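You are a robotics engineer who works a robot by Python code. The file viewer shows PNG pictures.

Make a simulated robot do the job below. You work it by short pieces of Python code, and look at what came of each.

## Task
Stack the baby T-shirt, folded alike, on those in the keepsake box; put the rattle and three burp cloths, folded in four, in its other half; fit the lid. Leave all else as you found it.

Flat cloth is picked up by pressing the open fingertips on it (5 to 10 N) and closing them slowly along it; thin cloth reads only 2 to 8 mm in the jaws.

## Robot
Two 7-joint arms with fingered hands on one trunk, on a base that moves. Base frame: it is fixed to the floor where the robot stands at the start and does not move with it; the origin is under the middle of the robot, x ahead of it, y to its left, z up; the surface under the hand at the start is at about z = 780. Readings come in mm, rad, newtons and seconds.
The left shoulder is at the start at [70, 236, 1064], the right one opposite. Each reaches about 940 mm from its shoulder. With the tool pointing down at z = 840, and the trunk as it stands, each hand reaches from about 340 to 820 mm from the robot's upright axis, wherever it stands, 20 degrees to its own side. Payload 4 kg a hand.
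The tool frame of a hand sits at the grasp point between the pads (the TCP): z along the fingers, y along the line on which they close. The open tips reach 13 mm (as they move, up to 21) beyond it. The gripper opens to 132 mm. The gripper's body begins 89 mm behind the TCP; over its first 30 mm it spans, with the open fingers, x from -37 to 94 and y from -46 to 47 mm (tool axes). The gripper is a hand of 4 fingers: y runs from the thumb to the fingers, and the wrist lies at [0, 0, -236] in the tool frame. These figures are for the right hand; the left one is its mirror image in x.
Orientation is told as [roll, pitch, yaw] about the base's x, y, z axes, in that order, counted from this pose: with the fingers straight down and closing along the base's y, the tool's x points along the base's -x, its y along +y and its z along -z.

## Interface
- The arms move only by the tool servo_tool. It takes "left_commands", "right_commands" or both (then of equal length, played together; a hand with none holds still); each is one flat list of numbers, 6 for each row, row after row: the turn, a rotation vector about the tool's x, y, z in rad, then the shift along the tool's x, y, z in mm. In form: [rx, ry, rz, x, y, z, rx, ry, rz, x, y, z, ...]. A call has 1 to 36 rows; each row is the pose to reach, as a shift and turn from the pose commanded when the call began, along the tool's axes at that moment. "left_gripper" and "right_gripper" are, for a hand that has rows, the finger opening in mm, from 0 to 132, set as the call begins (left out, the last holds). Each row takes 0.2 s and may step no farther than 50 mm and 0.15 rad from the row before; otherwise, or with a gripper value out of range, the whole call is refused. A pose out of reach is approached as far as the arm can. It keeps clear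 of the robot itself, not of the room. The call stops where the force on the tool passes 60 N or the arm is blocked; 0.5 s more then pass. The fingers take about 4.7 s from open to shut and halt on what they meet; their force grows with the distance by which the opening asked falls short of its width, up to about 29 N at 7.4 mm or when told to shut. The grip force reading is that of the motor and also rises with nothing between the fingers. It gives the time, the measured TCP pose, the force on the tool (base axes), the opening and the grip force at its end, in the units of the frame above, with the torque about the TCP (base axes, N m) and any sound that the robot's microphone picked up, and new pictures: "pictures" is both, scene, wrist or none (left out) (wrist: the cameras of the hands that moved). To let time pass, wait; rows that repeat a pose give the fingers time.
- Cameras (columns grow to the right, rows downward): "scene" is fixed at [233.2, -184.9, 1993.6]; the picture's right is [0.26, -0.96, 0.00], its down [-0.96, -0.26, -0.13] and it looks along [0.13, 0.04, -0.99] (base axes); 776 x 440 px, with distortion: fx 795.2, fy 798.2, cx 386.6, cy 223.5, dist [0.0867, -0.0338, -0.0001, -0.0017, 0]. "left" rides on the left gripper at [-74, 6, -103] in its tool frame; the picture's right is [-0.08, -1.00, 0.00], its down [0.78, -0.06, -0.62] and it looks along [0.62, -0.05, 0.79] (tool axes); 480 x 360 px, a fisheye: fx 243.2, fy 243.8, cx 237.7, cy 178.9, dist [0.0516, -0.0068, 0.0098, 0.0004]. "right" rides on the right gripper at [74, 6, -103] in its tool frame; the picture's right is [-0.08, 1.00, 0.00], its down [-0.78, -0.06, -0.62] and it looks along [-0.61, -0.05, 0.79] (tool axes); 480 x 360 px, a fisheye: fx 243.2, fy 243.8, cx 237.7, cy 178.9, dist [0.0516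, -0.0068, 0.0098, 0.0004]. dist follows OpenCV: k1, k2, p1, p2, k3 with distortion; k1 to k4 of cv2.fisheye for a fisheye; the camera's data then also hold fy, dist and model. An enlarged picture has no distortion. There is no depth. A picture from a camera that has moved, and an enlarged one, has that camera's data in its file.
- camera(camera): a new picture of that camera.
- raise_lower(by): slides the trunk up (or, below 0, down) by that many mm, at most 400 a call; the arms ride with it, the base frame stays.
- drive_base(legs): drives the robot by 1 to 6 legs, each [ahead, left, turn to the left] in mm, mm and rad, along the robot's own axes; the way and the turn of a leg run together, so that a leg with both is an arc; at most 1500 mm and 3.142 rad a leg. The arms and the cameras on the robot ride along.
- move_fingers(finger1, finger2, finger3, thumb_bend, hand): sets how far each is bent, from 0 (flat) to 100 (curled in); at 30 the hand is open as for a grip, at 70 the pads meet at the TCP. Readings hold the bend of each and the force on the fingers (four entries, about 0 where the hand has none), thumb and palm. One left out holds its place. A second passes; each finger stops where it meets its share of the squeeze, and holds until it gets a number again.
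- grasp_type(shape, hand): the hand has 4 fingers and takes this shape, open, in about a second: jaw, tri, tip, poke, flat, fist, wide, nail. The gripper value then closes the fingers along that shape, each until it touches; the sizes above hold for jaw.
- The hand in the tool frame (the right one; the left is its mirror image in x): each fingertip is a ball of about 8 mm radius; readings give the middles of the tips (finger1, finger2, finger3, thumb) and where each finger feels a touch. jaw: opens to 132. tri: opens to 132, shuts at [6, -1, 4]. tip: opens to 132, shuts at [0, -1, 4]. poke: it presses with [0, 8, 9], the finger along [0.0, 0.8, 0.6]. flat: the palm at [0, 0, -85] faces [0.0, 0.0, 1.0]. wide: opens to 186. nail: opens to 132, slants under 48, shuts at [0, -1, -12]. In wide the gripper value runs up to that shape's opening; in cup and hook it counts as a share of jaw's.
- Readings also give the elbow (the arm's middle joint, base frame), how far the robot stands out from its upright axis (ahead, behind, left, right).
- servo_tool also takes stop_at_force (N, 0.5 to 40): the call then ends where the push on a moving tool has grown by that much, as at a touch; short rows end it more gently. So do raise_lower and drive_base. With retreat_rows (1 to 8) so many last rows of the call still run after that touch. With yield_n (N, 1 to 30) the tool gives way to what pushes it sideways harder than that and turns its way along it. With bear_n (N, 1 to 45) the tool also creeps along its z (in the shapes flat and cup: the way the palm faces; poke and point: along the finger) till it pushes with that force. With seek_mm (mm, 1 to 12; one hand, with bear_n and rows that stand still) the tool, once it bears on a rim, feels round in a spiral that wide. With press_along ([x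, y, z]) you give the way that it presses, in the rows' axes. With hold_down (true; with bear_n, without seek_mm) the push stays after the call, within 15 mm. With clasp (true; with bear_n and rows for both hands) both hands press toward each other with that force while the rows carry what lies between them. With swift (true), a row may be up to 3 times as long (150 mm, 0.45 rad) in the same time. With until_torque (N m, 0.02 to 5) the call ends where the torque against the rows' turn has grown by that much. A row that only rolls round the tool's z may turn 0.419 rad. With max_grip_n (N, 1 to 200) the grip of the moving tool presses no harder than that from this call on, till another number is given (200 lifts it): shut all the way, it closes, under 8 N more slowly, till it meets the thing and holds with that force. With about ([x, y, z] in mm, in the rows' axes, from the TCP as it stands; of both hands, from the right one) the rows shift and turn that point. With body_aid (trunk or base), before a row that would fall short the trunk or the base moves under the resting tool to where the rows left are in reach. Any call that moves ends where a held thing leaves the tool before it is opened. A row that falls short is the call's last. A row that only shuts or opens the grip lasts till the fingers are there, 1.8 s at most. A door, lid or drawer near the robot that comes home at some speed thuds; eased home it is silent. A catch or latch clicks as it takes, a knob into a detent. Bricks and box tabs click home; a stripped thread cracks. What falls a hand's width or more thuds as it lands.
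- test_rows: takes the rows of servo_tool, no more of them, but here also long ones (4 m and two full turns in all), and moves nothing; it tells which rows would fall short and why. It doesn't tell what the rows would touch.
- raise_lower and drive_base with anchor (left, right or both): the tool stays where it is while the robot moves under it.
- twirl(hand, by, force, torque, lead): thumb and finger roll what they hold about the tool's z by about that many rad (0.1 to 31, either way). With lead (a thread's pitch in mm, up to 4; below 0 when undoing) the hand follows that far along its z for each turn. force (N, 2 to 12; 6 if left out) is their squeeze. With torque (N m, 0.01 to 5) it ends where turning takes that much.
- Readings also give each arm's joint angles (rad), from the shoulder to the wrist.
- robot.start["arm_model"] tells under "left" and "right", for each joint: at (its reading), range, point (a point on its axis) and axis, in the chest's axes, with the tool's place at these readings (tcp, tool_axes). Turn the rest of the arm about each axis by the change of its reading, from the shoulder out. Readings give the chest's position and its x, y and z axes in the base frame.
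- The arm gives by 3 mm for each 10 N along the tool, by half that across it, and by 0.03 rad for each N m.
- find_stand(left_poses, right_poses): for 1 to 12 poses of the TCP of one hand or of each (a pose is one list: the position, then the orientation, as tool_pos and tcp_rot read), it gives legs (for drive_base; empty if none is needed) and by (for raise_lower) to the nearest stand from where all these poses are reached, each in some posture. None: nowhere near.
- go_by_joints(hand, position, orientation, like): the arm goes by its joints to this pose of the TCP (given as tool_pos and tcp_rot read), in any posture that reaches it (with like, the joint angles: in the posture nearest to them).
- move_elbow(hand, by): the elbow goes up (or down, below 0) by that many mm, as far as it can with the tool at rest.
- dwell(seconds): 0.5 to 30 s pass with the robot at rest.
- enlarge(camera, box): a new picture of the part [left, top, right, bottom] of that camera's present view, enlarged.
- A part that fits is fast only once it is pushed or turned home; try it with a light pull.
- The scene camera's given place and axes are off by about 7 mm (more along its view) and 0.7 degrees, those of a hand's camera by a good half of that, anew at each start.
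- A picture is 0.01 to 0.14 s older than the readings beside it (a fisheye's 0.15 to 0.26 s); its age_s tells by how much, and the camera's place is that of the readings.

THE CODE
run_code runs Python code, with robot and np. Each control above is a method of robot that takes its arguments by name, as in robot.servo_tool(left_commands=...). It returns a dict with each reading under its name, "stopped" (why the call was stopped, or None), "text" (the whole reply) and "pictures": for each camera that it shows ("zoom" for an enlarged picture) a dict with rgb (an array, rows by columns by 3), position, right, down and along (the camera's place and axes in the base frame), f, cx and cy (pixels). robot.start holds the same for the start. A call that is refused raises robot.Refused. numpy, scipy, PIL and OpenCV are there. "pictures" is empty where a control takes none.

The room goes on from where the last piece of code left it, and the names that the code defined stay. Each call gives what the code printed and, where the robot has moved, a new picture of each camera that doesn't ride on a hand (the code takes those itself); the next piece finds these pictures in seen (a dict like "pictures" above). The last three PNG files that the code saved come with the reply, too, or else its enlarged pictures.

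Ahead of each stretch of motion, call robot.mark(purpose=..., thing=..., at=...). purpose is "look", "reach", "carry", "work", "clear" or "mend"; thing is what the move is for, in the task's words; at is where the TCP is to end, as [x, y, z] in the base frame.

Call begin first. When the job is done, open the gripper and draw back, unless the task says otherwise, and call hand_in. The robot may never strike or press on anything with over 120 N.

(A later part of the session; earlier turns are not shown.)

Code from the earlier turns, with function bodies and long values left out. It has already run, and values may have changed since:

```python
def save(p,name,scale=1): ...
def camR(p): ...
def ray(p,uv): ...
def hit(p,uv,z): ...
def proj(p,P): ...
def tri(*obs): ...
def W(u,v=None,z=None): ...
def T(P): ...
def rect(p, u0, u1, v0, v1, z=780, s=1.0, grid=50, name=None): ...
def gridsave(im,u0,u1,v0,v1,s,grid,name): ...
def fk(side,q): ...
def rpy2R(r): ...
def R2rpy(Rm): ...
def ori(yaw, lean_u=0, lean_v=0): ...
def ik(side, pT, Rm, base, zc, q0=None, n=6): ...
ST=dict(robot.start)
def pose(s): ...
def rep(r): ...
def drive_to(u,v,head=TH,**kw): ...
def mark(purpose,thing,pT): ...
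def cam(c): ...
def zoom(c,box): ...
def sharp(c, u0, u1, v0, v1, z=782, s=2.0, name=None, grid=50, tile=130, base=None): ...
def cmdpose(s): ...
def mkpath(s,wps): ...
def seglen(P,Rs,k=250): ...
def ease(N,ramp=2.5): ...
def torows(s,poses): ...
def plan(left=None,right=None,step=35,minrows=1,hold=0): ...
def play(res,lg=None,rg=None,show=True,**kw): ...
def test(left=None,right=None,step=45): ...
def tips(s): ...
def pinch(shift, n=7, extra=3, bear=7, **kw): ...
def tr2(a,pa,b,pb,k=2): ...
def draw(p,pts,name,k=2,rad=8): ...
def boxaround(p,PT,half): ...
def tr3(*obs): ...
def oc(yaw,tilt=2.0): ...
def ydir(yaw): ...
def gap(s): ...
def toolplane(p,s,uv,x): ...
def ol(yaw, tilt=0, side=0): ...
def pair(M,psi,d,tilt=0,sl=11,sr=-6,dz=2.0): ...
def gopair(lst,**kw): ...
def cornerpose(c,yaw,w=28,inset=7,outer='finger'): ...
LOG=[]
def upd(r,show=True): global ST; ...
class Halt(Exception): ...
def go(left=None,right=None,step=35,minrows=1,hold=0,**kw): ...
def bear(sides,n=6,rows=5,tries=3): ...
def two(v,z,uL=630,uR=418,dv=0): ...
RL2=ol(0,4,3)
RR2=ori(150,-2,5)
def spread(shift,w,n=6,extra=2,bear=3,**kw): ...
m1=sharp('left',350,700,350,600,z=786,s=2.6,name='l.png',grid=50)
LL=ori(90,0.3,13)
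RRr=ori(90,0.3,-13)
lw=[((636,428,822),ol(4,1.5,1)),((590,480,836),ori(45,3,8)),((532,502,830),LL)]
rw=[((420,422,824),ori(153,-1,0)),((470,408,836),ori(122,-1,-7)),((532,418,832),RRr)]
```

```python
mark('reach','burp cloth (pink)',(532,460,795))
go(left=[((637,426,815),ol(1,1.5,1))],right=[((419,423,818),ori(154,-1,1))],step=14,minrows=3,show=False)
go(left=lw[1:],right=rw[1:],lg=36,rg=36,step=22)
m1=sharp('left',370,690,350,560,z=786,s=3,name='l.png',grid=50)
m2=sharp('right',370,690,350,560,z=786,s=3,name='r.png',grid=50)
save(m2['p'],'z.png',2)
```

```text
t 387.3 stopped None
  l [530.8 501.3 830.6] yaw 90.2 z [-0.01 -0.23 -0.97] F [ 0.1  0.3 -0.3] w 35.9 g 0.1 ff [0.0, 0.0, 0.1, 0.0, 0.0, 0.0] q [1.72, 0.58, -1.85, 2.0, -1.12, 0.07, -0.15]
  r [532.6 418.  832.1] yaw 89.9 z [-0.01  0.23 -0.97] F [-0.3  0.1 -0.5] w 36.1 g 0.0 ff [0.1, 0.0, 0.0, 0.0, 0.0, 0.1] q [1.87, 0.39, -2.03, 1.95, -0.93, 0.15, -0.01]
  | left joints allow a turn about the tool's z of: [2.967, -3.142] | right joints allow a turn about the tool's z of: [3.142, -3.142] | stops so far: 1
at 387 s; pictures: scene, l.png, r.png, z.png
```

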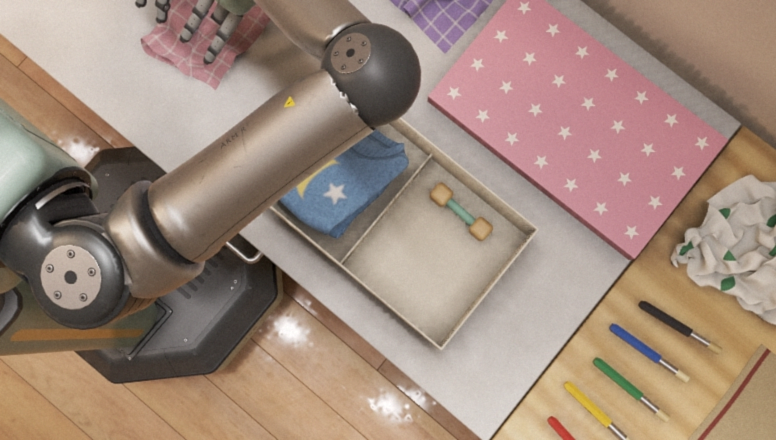

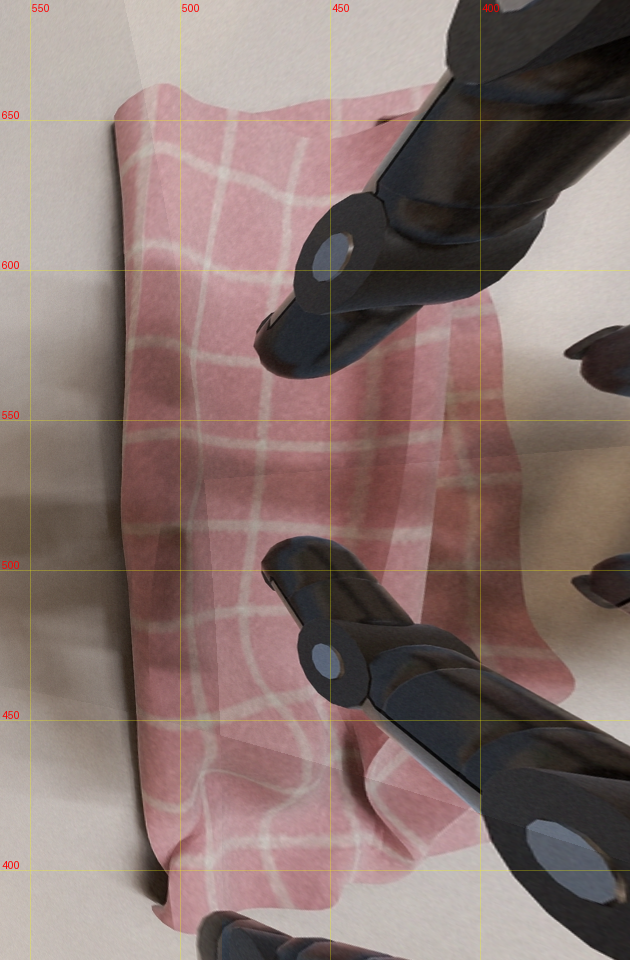

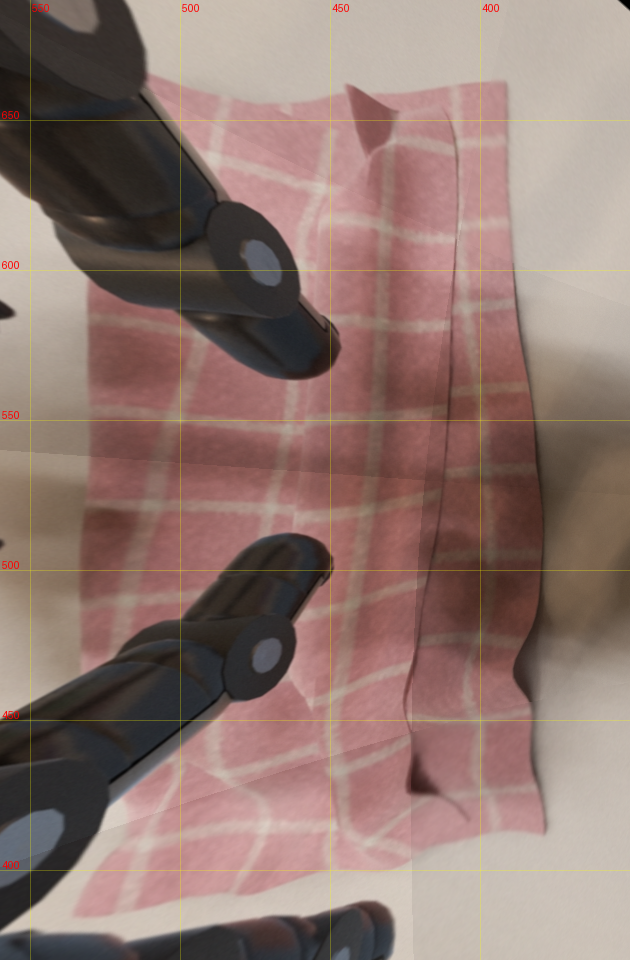

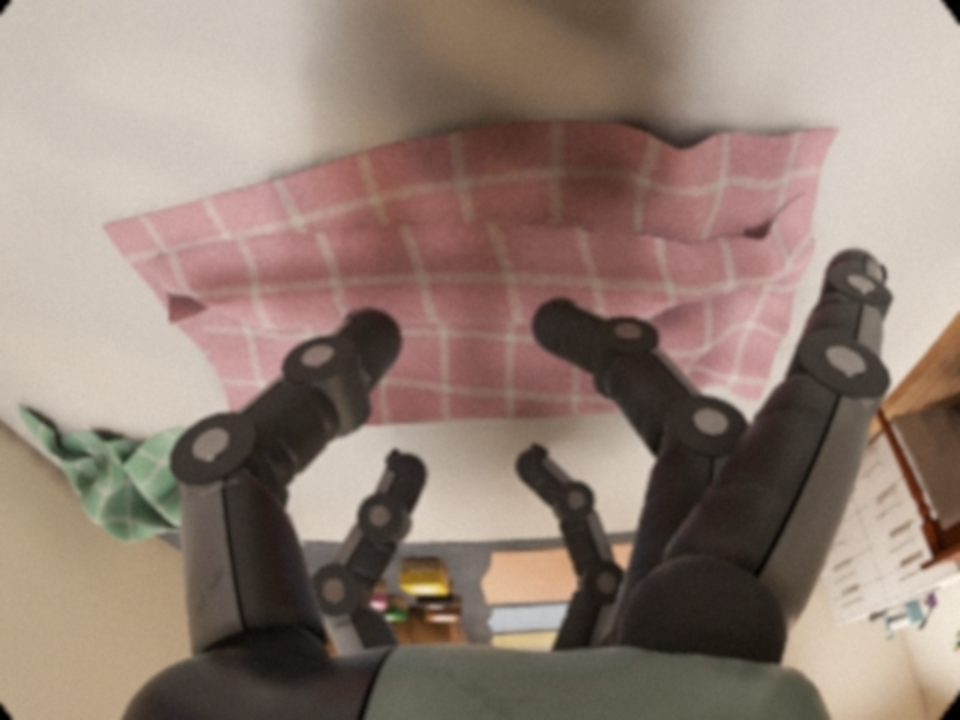

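```python
LL=ori(92,0.3,12); RRr=ori(92,0.3,-12)
mark('work','burp cloth (pink)',(526,402,797))
go(left=[((518,501,812),LL),((518,501,798),LL)],right=[((522,430,815),RRr),((522,425,800),RRr)],step=10,show=False)
bear(['left'],9)
bear(['right'],4,rows=3)
print(tips('left'),tips('right'))
def slide(s,d,n=8,bear=4,extra=1,**kw):
    p,Rm=pose(s); dl=Rm.T@W(d[0],d[1],0); rows=[]
    e=ease(n)
    for i in range(n+extra): rows+=[0,0,0]+[float(round(x*e[min(i,n-1)],3)) for x in dl]
    return upd(robot.servo_tool(bear_n=bear,**{s+'_commands':rows},**kw))
p,Rm=pose('right'); dn=(Rm.T@np.array([0,0,-1.])).round(4).tolist()
slide('right',(6,-25),n=7,bear=4,press_along=dn)
m1=sharp('left',370,690,350,560,z=786,s=3,name='l.png',grid=50)
m2=sharp('right',370,690,350,560,z=786,s=3,name='r.png',grid=50)
save(m2['p'],'z.png',2)
```

```text
t 390.1 stopped None
  l [519.3 499.7 792.5] yaw 92.0 z [-0.   -0.2  -0.98] F [-0.5  2.6  8.9] w 36.7 g 0.1 ff [0.1, 0.1, 0.0, 0.0, 6.7, 0.0] q [1.65, 0.55, -1.88, 2.0, -1.1, -0.02, -0.12]
  r [521.9 425.4 799.6] yaw 92.1 z [-0.    0.2  -0.98] F [ 0.   0.2 -0.2] w 36.1 g 0.0 ff [0.0, 0.1, 0.1, 0.0, 0.0, 0.0] q [1.82, 0.33, -2.07, 1.94, -0.9, 0.08, -0.03]
  | left joints allow a turn about the tool's z of: [3.142, -3.142] | stops so far: 1
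t 392.2 stopped None
  l [518.5 499.8 793. ] yaw 92.0 z [ 0.   -0.2  -0.98] F [-2.   3.4 10.6] w 35.9 g 0.1 ff [0.1, 0.0, 0.0, 0.0, 9.4, 0.0] q [1.65, 0.55, -1.88, 2.0, -1.1, -0.02, -0.11]
  r [521.2 426.3 795.5] yaw 92.1 z [-0.    0.2  -0.98] F [-0.2 -0.2  4. ] w 37.0 g 0.0 ff [0.0, 0.9, 0.1, 0.0, 0.0, 0.0] q [1.81, 0.33, -2.07, 1.93, -0.89, 0.07, -0.03]
  | right joints allow a turn about the tool's z of: [3.142, -3.142] | stops so far: 1
[[416.35 521.38 800.09]
 [493.05 498.47 788.93]
 [416.09 476.11 810.99]
 [545.82 500.21 788.59]] [[418.82 397.01 802.77]
 [495.24 426.56 791.25]
 [420.41 443.52 808.92]
 [548.62 428.05 792.59]]
t 394.0 stopped None
  l [518.5 499.7 793.1] yaw 92.0 z [ 0.   -0.2  -0.98] F [-2.2  2.1  8.8] w 35.9 g 0.1 ff [0.0, 0.1, 0.0, 0.0, 7.8, 0.1] q [1.65, 0.55, -1.88, 2.0, -1.1, -0.02, -0.12]
  r [527.8 402.4 795.8] yaw 92.0 z [-0.01  0.2  -0.98] F [-0.6  1.8  3.4] w 37.0 g 0.0 ff [0.0, 1.2, 0.1, 0.1, 0.1, 0.1] q [1.82, 0.39, -2.09, 1.94, -0.89, 0.08, -0.08]
  | right joints allow a turn about the tool's z of: [3.142, -3.142] | stops so far: 1
at 394 s; pictures: scene, l.png, r.png, z.png
```

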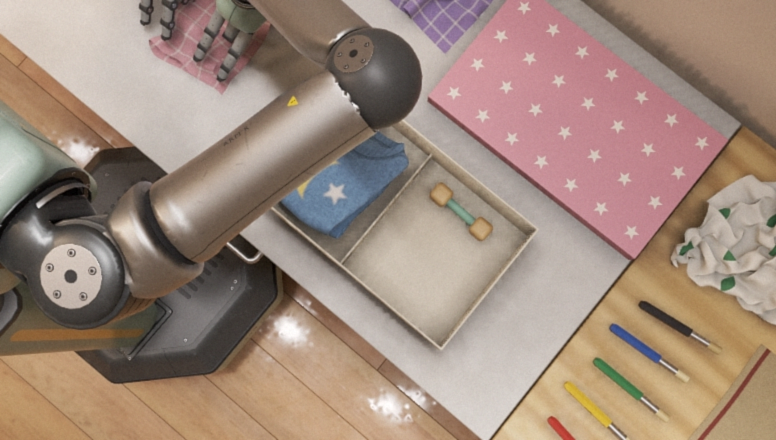

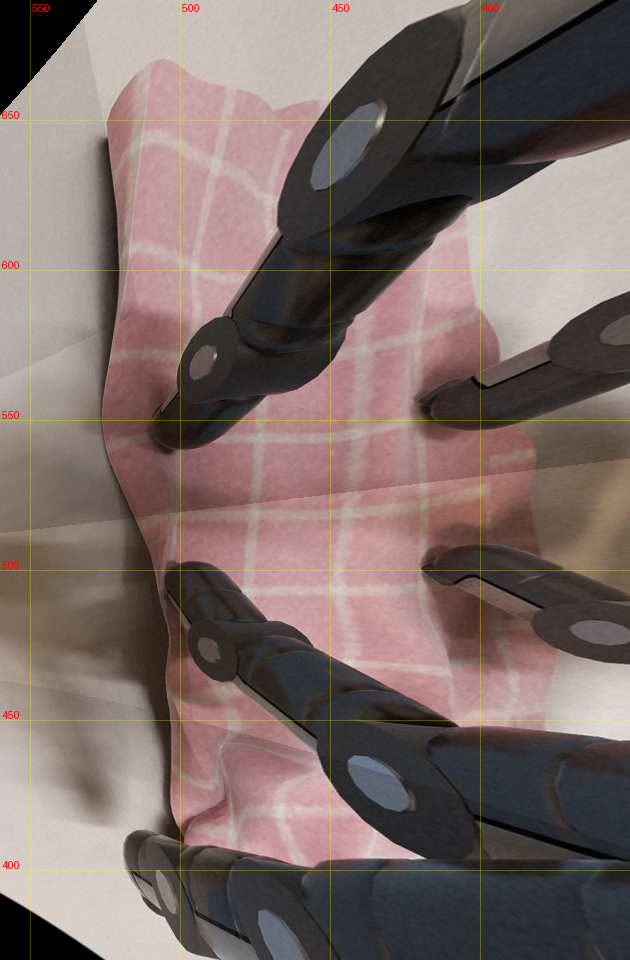

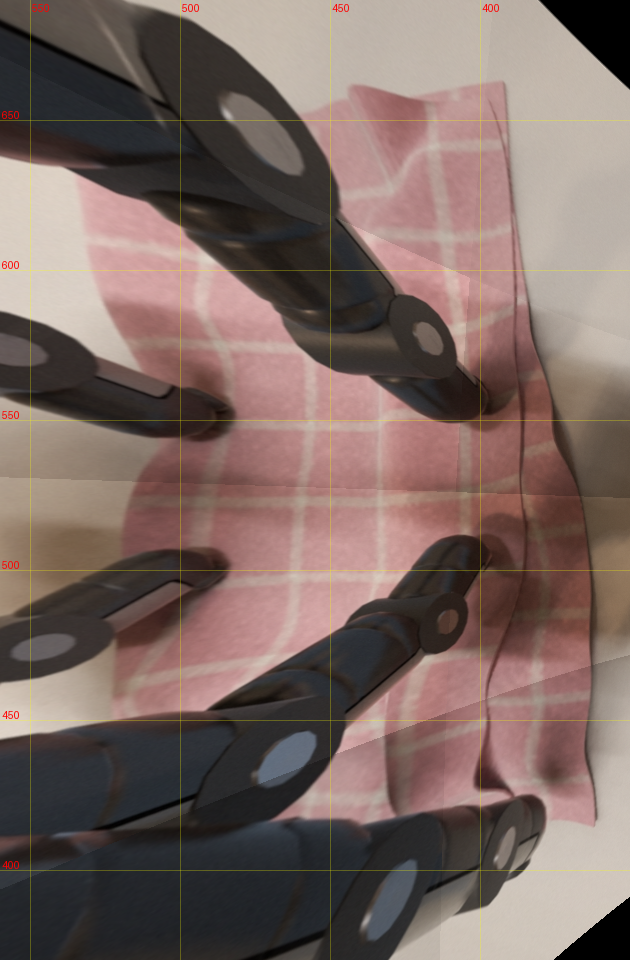

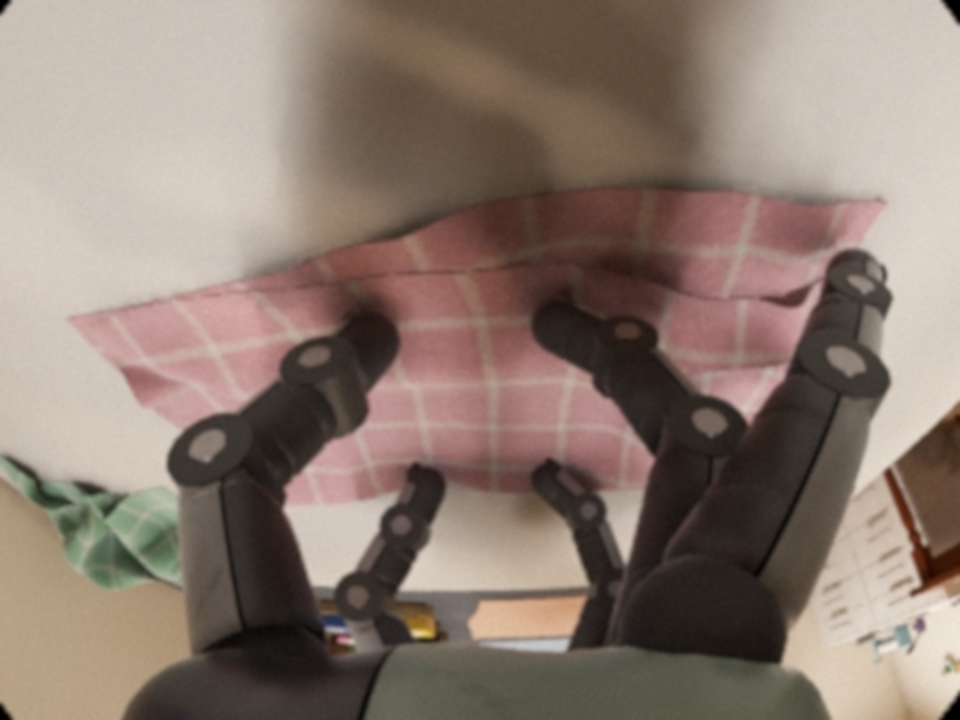

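```python
pl=T(pose('left')[0]); pr=T(pose('right')[0])
LL=ori(92,-1.2,6); RRr=ori(92,0.6,-6)
go(left=[((pl[0]+1,pl[1],pl[2]+0.7),LL)],right=[((pr[0],pr[1],pr[2]),RRr)],step=6,minrows=3,show=False)
bear(['left','right'],8,rows=4)
print(tips('left'),tips('right'))
mark('work','burp cloth (pink)',(524,451,795))
pinch({'left':(0,0),'right':(0,0)},n=8,extra=3,bear=8)
print(gap('left'),gap('right'))
L=cam('left'); Rr=cam('right'); save(L,'l.png',2); save(Rr,'r.png',2)
```

```text
t 398.2 stopped None
  l [520.4 499.  791.4] yaw 92.0 z [ 0.02 -0.11 -0.99] F [0.9 0.7 8.6] w 24.0 g 1.1 ff [0.0, 0.0, 0.0, 0.0, 1.2, 0.0] q [1.67, 0.46, -1.9, 1.97, -1.17, -0.04, -0.05]
  r [528.1 401.8 794.7] yaw 91.9 z [-0.    0.11 -0.99] F [-0.9  0.   8.5] w 25.5 g 0.5 ff [0.1, 0.0, 0.1, 0.0, 0.5, 0.0] q [1.83, 0.3, -2.09, 1.91, -0.97, 0.1, -0.03]
  | left joints allow a turn about the tool's z of: [3.142, -3.142] | right joints allow a turn about the tool's z of: [3.142, -3.142] | stops so far: 1
[[423.42 518.64 795.02]
 [504.18 498.37 788.55]
 [422.92 473.05 800.73]
 [540.02 500.27 789.52]] [[427.63 374.91 803.36]
 [510.53 401.22 791.44]
 [427.93 420.31 805.25]
 [549.19 403.14 791.99]]
t 401.0 stopped None
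  l [520.3 499.2 790.5] yaw 92.0 z [ 0.01 -0.11 -0.99] F [ 0.9 -0.4  8.2] w 12.5 g 13.8 ff [1.0, 0.0, 0.0, 0.0, 0.4, 0.1] q [1.67, 0.46, -1.89, 1.97, -1.17, -0.03, -0.05]
  r [528.4 402.3 793.8] yaw 91.9 z [-0.    0.11 -0.99] F [0.2 1.3 9. ] w 13.6 g 14.2 ff [0.1, 0.0, 0.0, 0.0, 0.2, 0.0] q [1.83, 0.3, -2.09, 1.91, -0.97, 0.1, -0.03]
  | left joints allow a turn about the tool's z of: [3.142, -3.142] | right joints allow a turn about the tool's z of: [3.142, -3.142] | stops so far: 1
17.5 17.5
at 401 s; pictures: scene, l.png, r.png
```

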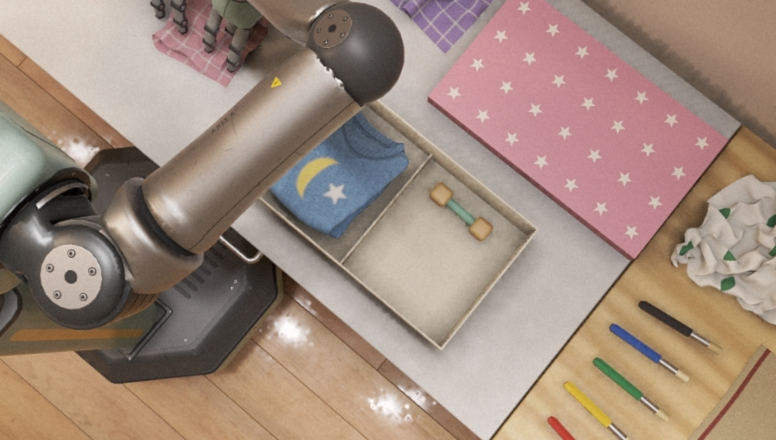

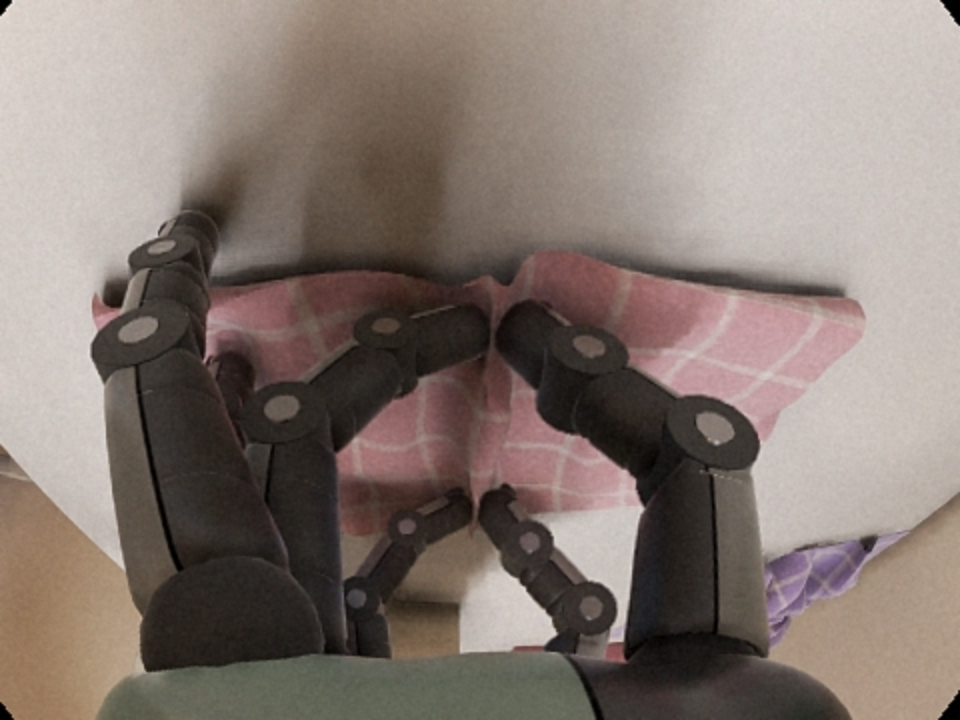

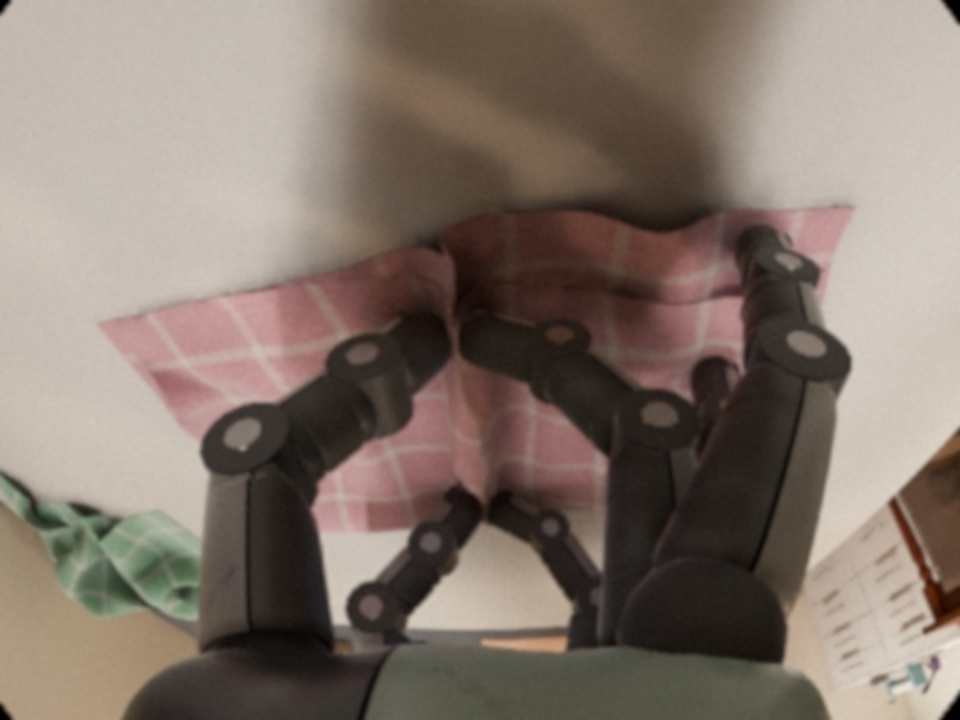

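```python
a=zoom('left',[190,105,300,215]); save(a,'l.png',2)
b=zoom('right',[170,95,290,215]); save(b,'r.png',2)
print(ST['left_fingertips'],ST['right_fingertips'],ST['left_bend'],ST['right_bend'])
print(LOG[-2][-900:])
```

```text
[[-22.6, 80.0, 3.6], [-0.4, 6.7, 0.7], [22.6, 78.2, 2.3], [-0.1, -10.8, 1.0]] [[23.7, 81.3, 1.9], [0.4, 4.5, 0.7], [-22.7, 77.2, 3.9], [-0.1, -13.0, 1.2]] [25.0, 72.0, 26.0, 67.0] [24.0, 72.0, 27.0, 66.0]
8, 0.4, 8.5]
right_mean force: [-0.69, 0.25, 8.22]
right_ft_torque: [-0.07, -0.05, -0.01]
right_gripper_width: 25.5
right_grasp_force: 0.5
right_shape: tip
right_bend: [2.0, 64.0, 4.0, 62.0]
right_finger forces: [0.1, 0.0, 0.1, 0.0, 0.5, 0.0]
right_fingertips: [[22.5, 101.3, -11.4], [0.4, 17.6, 3.2], [-22.8, 99.5, -8.3], [-0.3, -21.1, 2.8]]
right_touch: [-, -, -, [6.1, -24.2, 13.3]]
right_joint angles: [1.834, 0.304, -2.091, 1.909, -0.967, 0.098, -0.03]
right_elbow: [480.0, -82.0, 1238.0]
left joints allow a turn about the tool's z of: [3.142, -3.142]
right joints allow a turn about the tool's z of: [3.142, -3.142]
trunk travel left (down, up): [-643.0, 297.0]
robot x, y, heading: [243.9, 369.6, -0.421]
stands out: [520.0, 290.0, 430.0, 380.0]
chest position: [243.3, 366.8, 1164.1]
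chest axes: [[0.9137, -0.4063, -0.0024], [0.4063, 0.9137, -0.0002], [0.0023, -0.0009, 1.0]]
stops so far: 1
at 401 s; pictures: l.png, r.png
```

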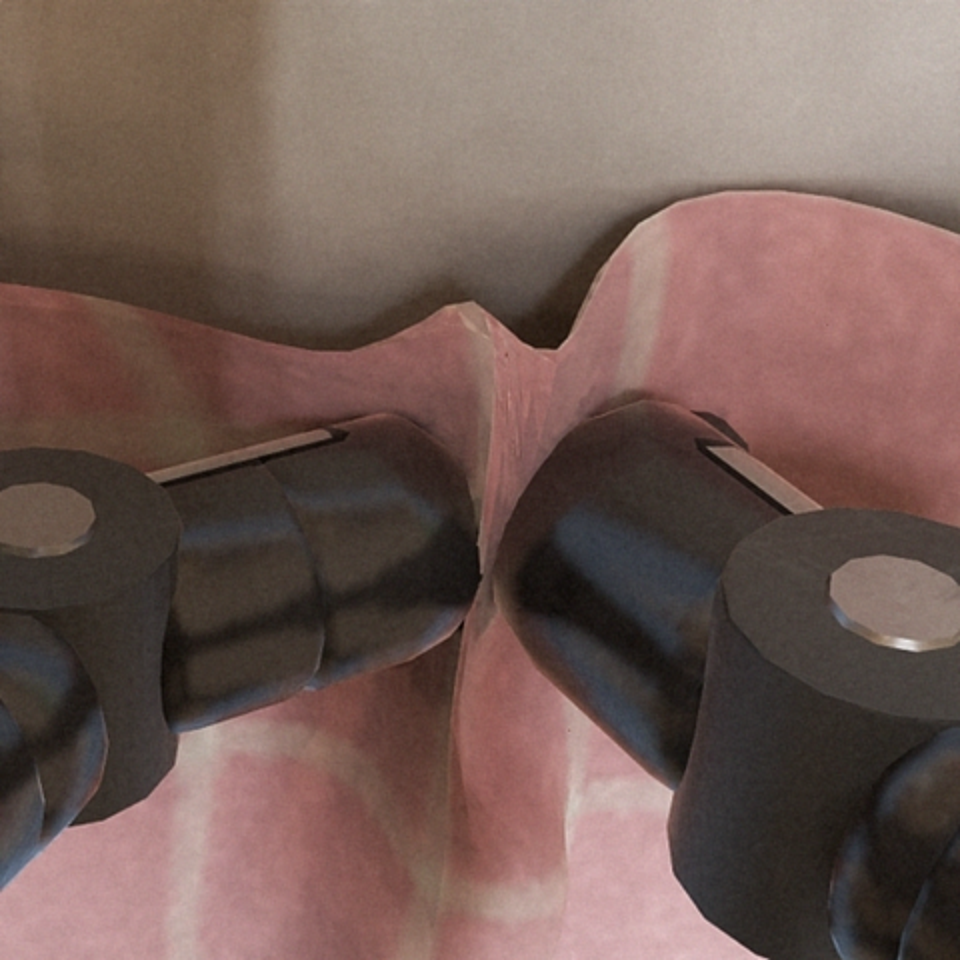

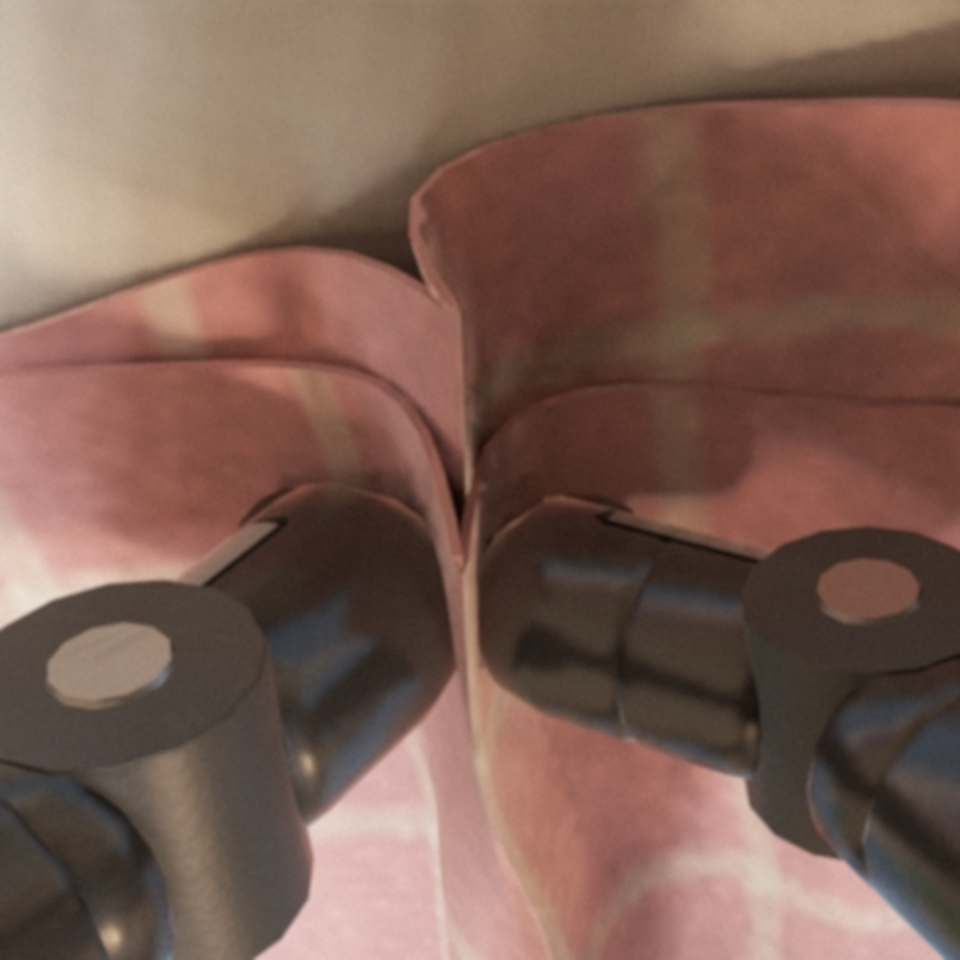

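```python
mark('carry','burp cloth (pink)',(398,451,1012))
def pr2(u,v,z,tilt=0,d=48.5,side=6,du=0): return ((u-du,v+d,z),ori(90,tilt,side)),((u+du,v-d,z+2.5),ori(90,tilt,-side))
def go2(lst,**kw):
    ps=[pr2(*x) for x in lst]; return go(left=[p[0] for p in ps],right=[p[1] for p in ps],**kw)
def test2(lst):
    ps=[pr2(*x) for x in lst]; return test(left=[p[0] for p in ps],right=[p[1] for p in ps])
lst=[(524,451,830,0,48.5,6,3),(515,451,920,0,48.5,6,0),(460,451,995,0),(398,451,1012,0)]
test2(lst)
go2(lst,step=24,hold=1)
print(gap('left'),gap('right'))
L=cam('left'); Rr=cam('right'); save(L,'l.png',2); save(Rr,'r.png',2)
```

```text
every row is in reach
left fingertips at the last pose, as now bent (base frame): [[502.0, 347.0, 1006.0], [560.0, 296.0, 1010.0], [485.0, 304.0, 1010.0], [576.0, 289.0, 1010.0]]
right fingertips at the last pose, as now bent (base frame): [[445.0, 217.0, 1009.0], [523.0, 207.0, 1013.0], [467.0, 258.0, 1013.0], [540.0, 200.0, 1013.0]]
t 404.3 stopped None
  l [ 396.9  499.2 1011.6] yaw 90.0 z [ 0.   -0.1  -0.99] F [-0.2 -1.7 -0.9] w 7.0 g 14.2 ff [0.0, 0.0, 0.1, 0.0, 0.1, 0.0] q [2.24, 0.55, -1.65, 2.41, -1.19, 0.54, 0.41]
  r [ 399.   402.5 1014.6] yaw 90.3 z [-0.    0.1  -0.99] F [ 0.4  2.4 -0.5] w 9.2 g 13.9 ff [0.0, 0.0, 0.0, 0.0, 0.0, 0.0] q [2.26, 0.44, -1.66, 2.34, -1.15, 0.54, 0.45]
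  | left joints allow a turn about the tool's z of: [3.316, -2.618] | right joints allow a turn about the tool's z of: [2.443, -3.491] | stops so far: 1
17.4 16.2
at 405 s; pictures: scene, l.png, r.png
```

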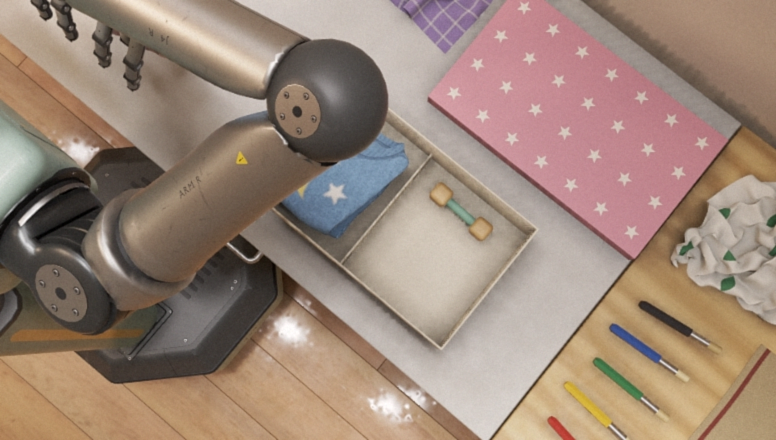

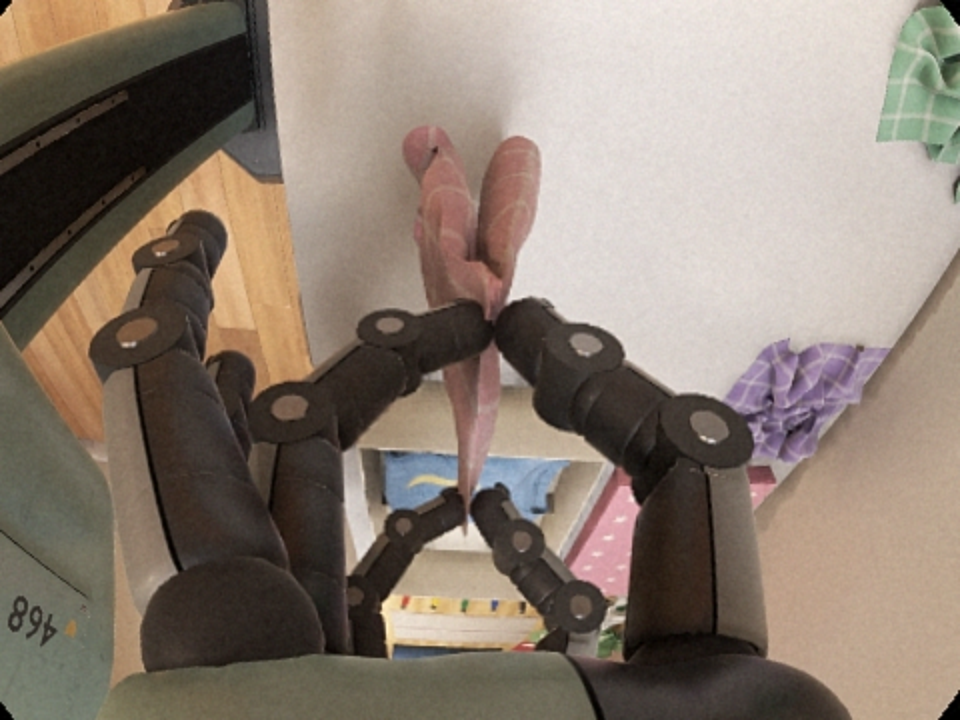

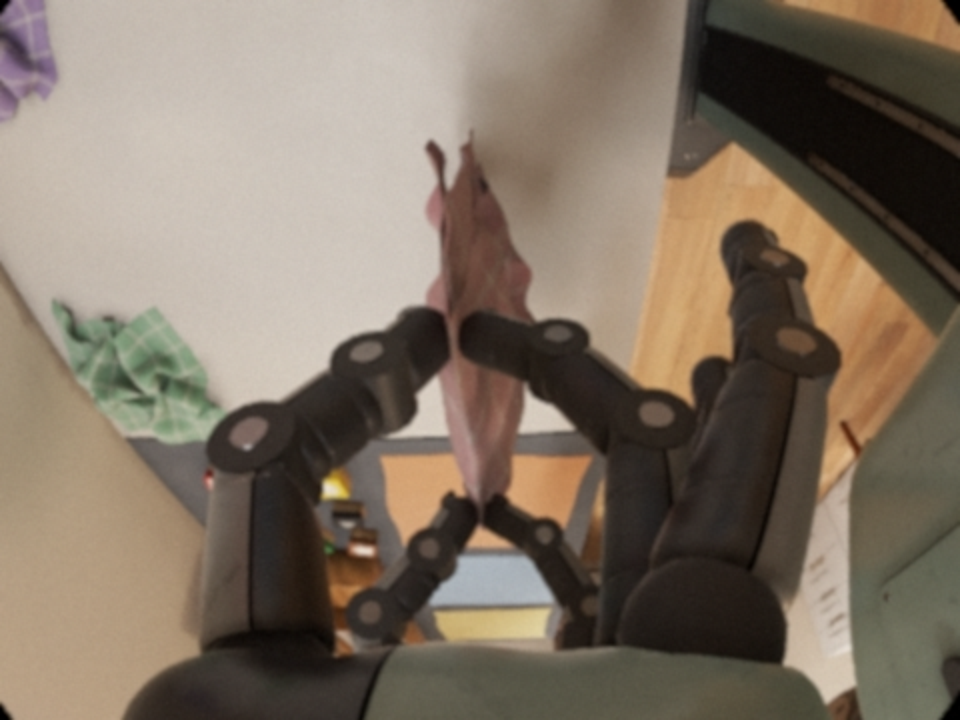

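```python
mark('carry','burp cloth (pink)',(288,-46,1012))
drive_to(-38,-60)
print(gap('left'),gap('right'))
m1=sharp('left',280,560,-190,110,z=861,s=3,name='l.png',grid=50)
m2=sharp('right',280,560,-190,110,z=861,s=3,name='r.png',grid=50)
```

```text
t 407.8 stopped None
  l [ 288.7    9.1 1011. ] yaw 90.2 z [-0.   -0.11 -0.99] F [ 0.4 -1.6 -0.6] w 7.0 g 14.0 ff [0.0, 0.0, 0.0, 0.1, 0.0, 0.0] q [2.24, 0.55, -1.65, 2.41, -1.19, 0.54, 0.41]
  r [ 290.3  -87.  1014.5] yaw 90.4 z [-0.01  0.1  -0.99] F [-0.3  2.2 -0.4] w 9.2 g 13.4 ff [0.0, 0.0, 0.1, 0.1, 0.1, 0.1] q [2.25, 0.44, -1.66, 2.34, -1.15, 0.55, 0.45]
  | stops so far: 1
base [-35.14 -53.85   0.  ] -24.064227395494576 chest z 1164.1
17.4 16.2
at 408 s; pictures: scene, l.png, r.png
```

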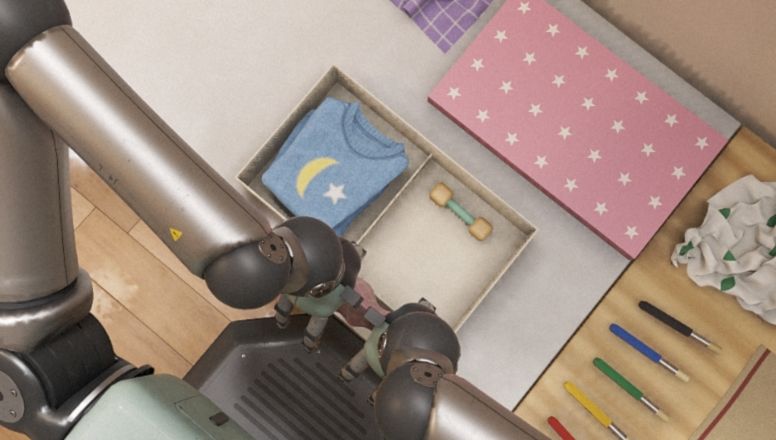

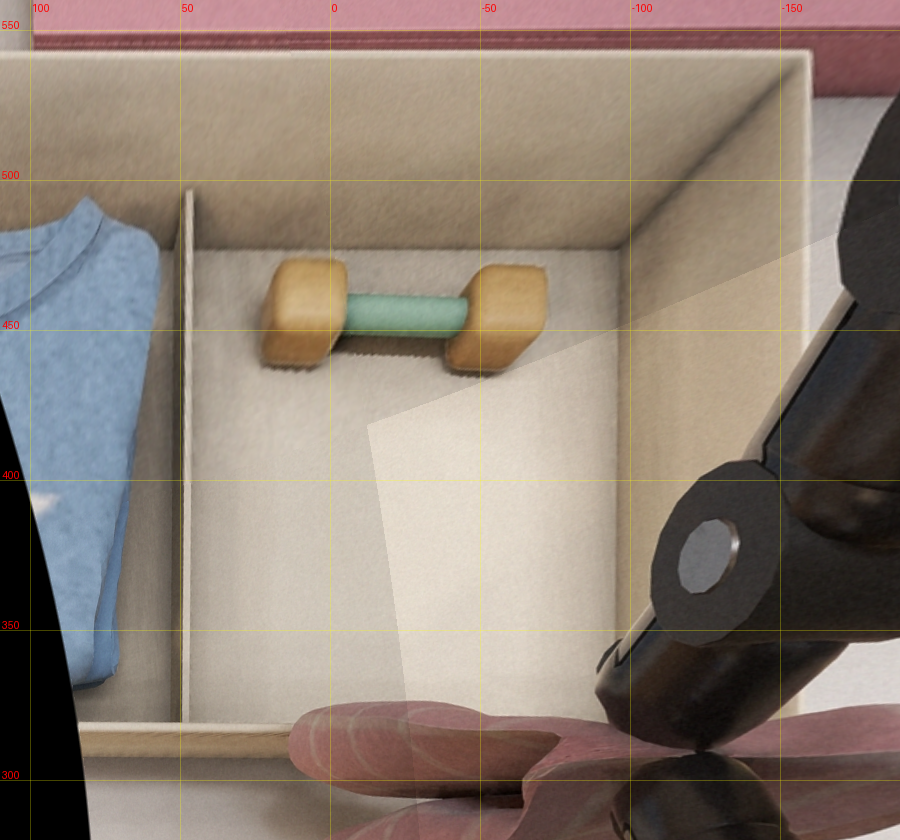

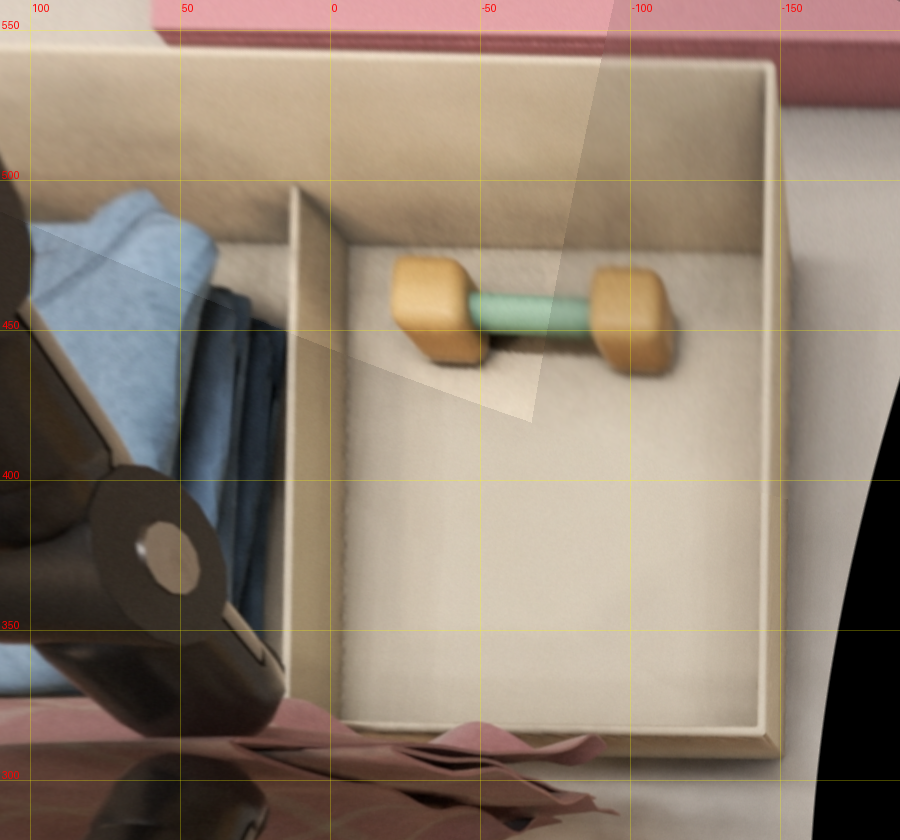

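```python
vm=-44; d=46.5
lst=[(276,vm,992,0,d),(276,vm,964,0,d),(330,vm,946,6,d),(388,vm,908,13,d),(428,vm,874,15,d)]
test2(lst+[(453,vm,826,15,d)])
mark('carry','burp cloth (pink)',(453,vm,826))
go2(lst,step=20,hold=1)
print(gap('left'),gap('right'))
L=cam('left'); Rr=cam('right'); save(L,'l.png',2); save(Rr,'r.png',2)
```

```text
every row is in reach
left fingertips at the last pose, as now bent (base frame): [[355.0, -131.0, 840.0], [408.0, -181.0, 825.0], [336.0, -172.0, 845.0], [423.0, -188.0, 820.0]]
right fingertips at the last pose, as now bent (base frame): [[297.0, -258.0, 843.0], [372.0, -266.0, 828.0], [316.0, -217.0, 847.0], [387.0, -272.0, 824.0]]
t 411.6 stopped None
  l [428.5   1.8 874.5] yaw 89.3 z [-0.25 -0.1  -0.96] F [ 0.1  0.5 -0.4] w 7.0 g 14.6 ff [0.1, 0.0, 0.1, 0.0, 0.0, 0.0] q [1.92, 0.35, -2.01, 1.73, -1.16, 0.54, -0.19]
  r [427.9 -91.4 876.7] yaw 91.0 z [-0.25  0.1  -0.96] F [-0.   0.1 -0.3] w 9.2 g 13.6 ff [0.0, 0.0, 0.1, 0.0, 0.0, 0.0] q [1.93, 0.29, -2.02, 1.7, -1.12, 0.56, -0.14]
  | left joints allow a turn about the tool's z of: [2.967, -3.316] | right joints allow a turn about the tool's z of: [3.142, -3.142] | stops so far: 1
17.4 16.2
at 412 s; pictures: scene, l.png, r.png
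```

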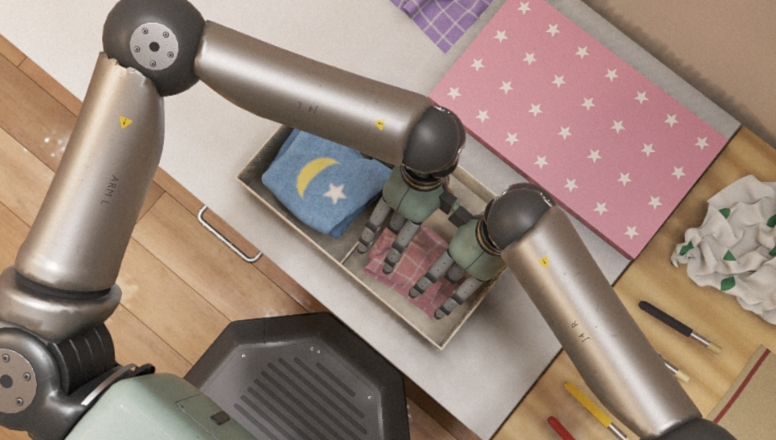

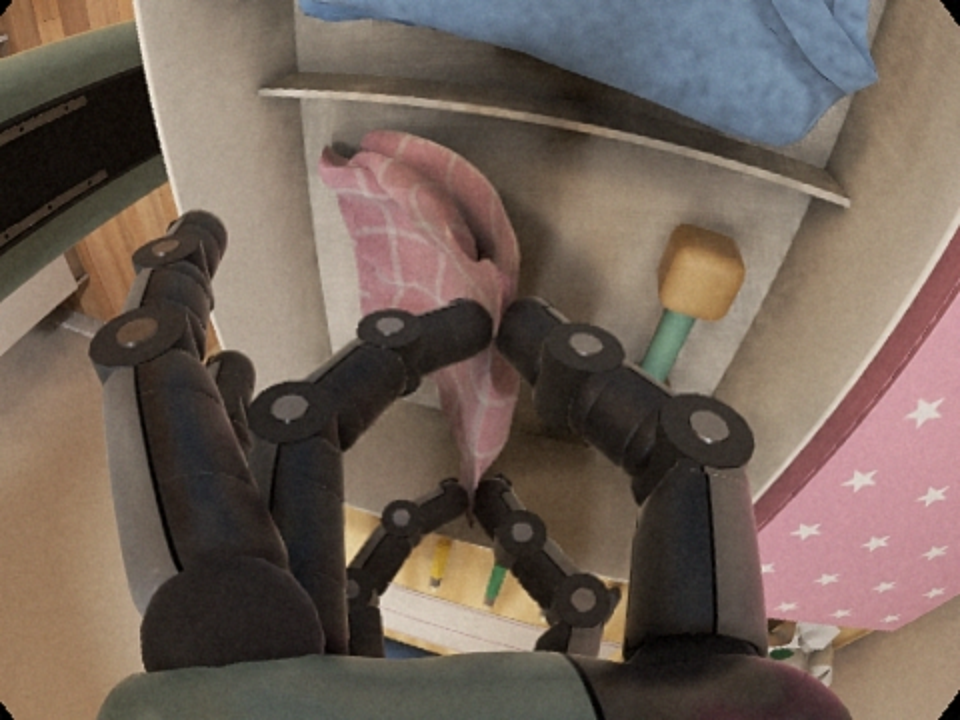

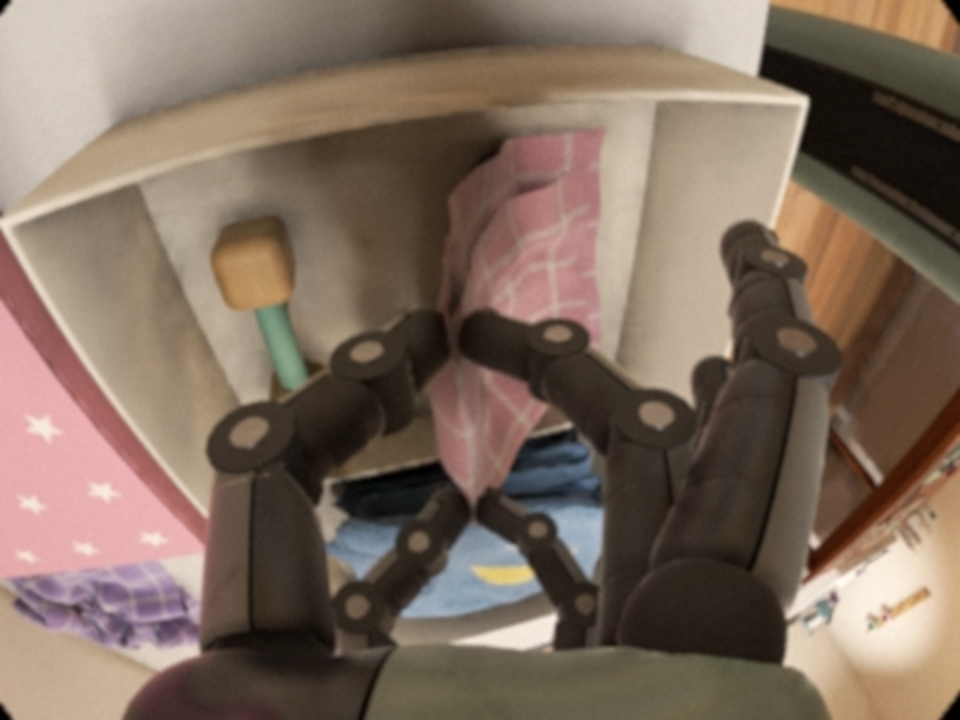

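```python
go2([(445,vm,848,14,d),(455,vm,824,12,d)],step=10,stop_at_force=4)
mark('clear','burp cloth (pink)',(440,vm,900))
go2([(454,vm,824.5,12,d)],lg=20,rg=20,minrows=2,hold=3,show=False)
print(gap('left'),gap('right'))
go2([(450,vm,860,12,d),(440,vm,910,10,d+4)],step=20)
m1=sharp('left',300,560,-170,70,z=795,s=3.4,name='l.png',grid=50)
m2=sharp('right',300,560,-170,70,z=795,s=3.4,name='r.png',grid=50)
```

```text
t 414.4 stopped None
  l [454.3   2.7 823.3] yaw 89.3 z [-0.22 -0.11 -0.97] F [ 0.3  0.3 -0.2] w 7.0 g 13.7 ff [0.0, 0.0, 0.0, 0.1, 0.1, 0.0] q [1.83, 0.31, -2.06, 1.63, -1.1, 0.46, -0.25]
  r [455.1 -90.7 825.9] yaw 90.4 z [-0.21  0.1  -0.97] F [-0.3 -0.  -0.3] w 9.2 g 13.5 ff [0.1, 0.0, 0.0, 0.0, 0.1, 0.1] q [1.85, 0.24, -2.09, 1.61, -1.05, 0.48, -0.18]
  | left joints allow a turn about the tool's z of: [2.967, -3.316] | right joints allow a turn about the tool's z of: [3.316, -3.142] | stops so far: 1
38.0 38.5
t 417.2 stopped None
  l [440.2   6.4 910.1] yaw 89.5 z [-0.18 -0.1  -0.98] F [ 0.2 -0.  -0.7] w 20.5 g 0.0 ff [0.0, 0.0, 0.0, 0.1, 0.1, 0.0] q [1.99, 0.38, -1.98, 1.77, -1.18, 0.52, -0.18]
  r [439.5 -94.4 912.8] yaw 90.4 z [-0.18  0.11 -0.98] F [ 0.1  0.1 -0.6] w 18.9 g 0.0 ff [0.0, 0.0, 0.1, 0.0, 0.0, 0.0] q [2.0, 0.32, -1.98, 1.75, -1.14, 0.55, -0.12]
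  | left joints allow a turn about the tool's z of: [3.142, -3.142] | right joints allow a turn about the tool's z of: [3.142, -3.142] | stops so far: 1
at 417 s; pictures: scene, l.png, r.png
```

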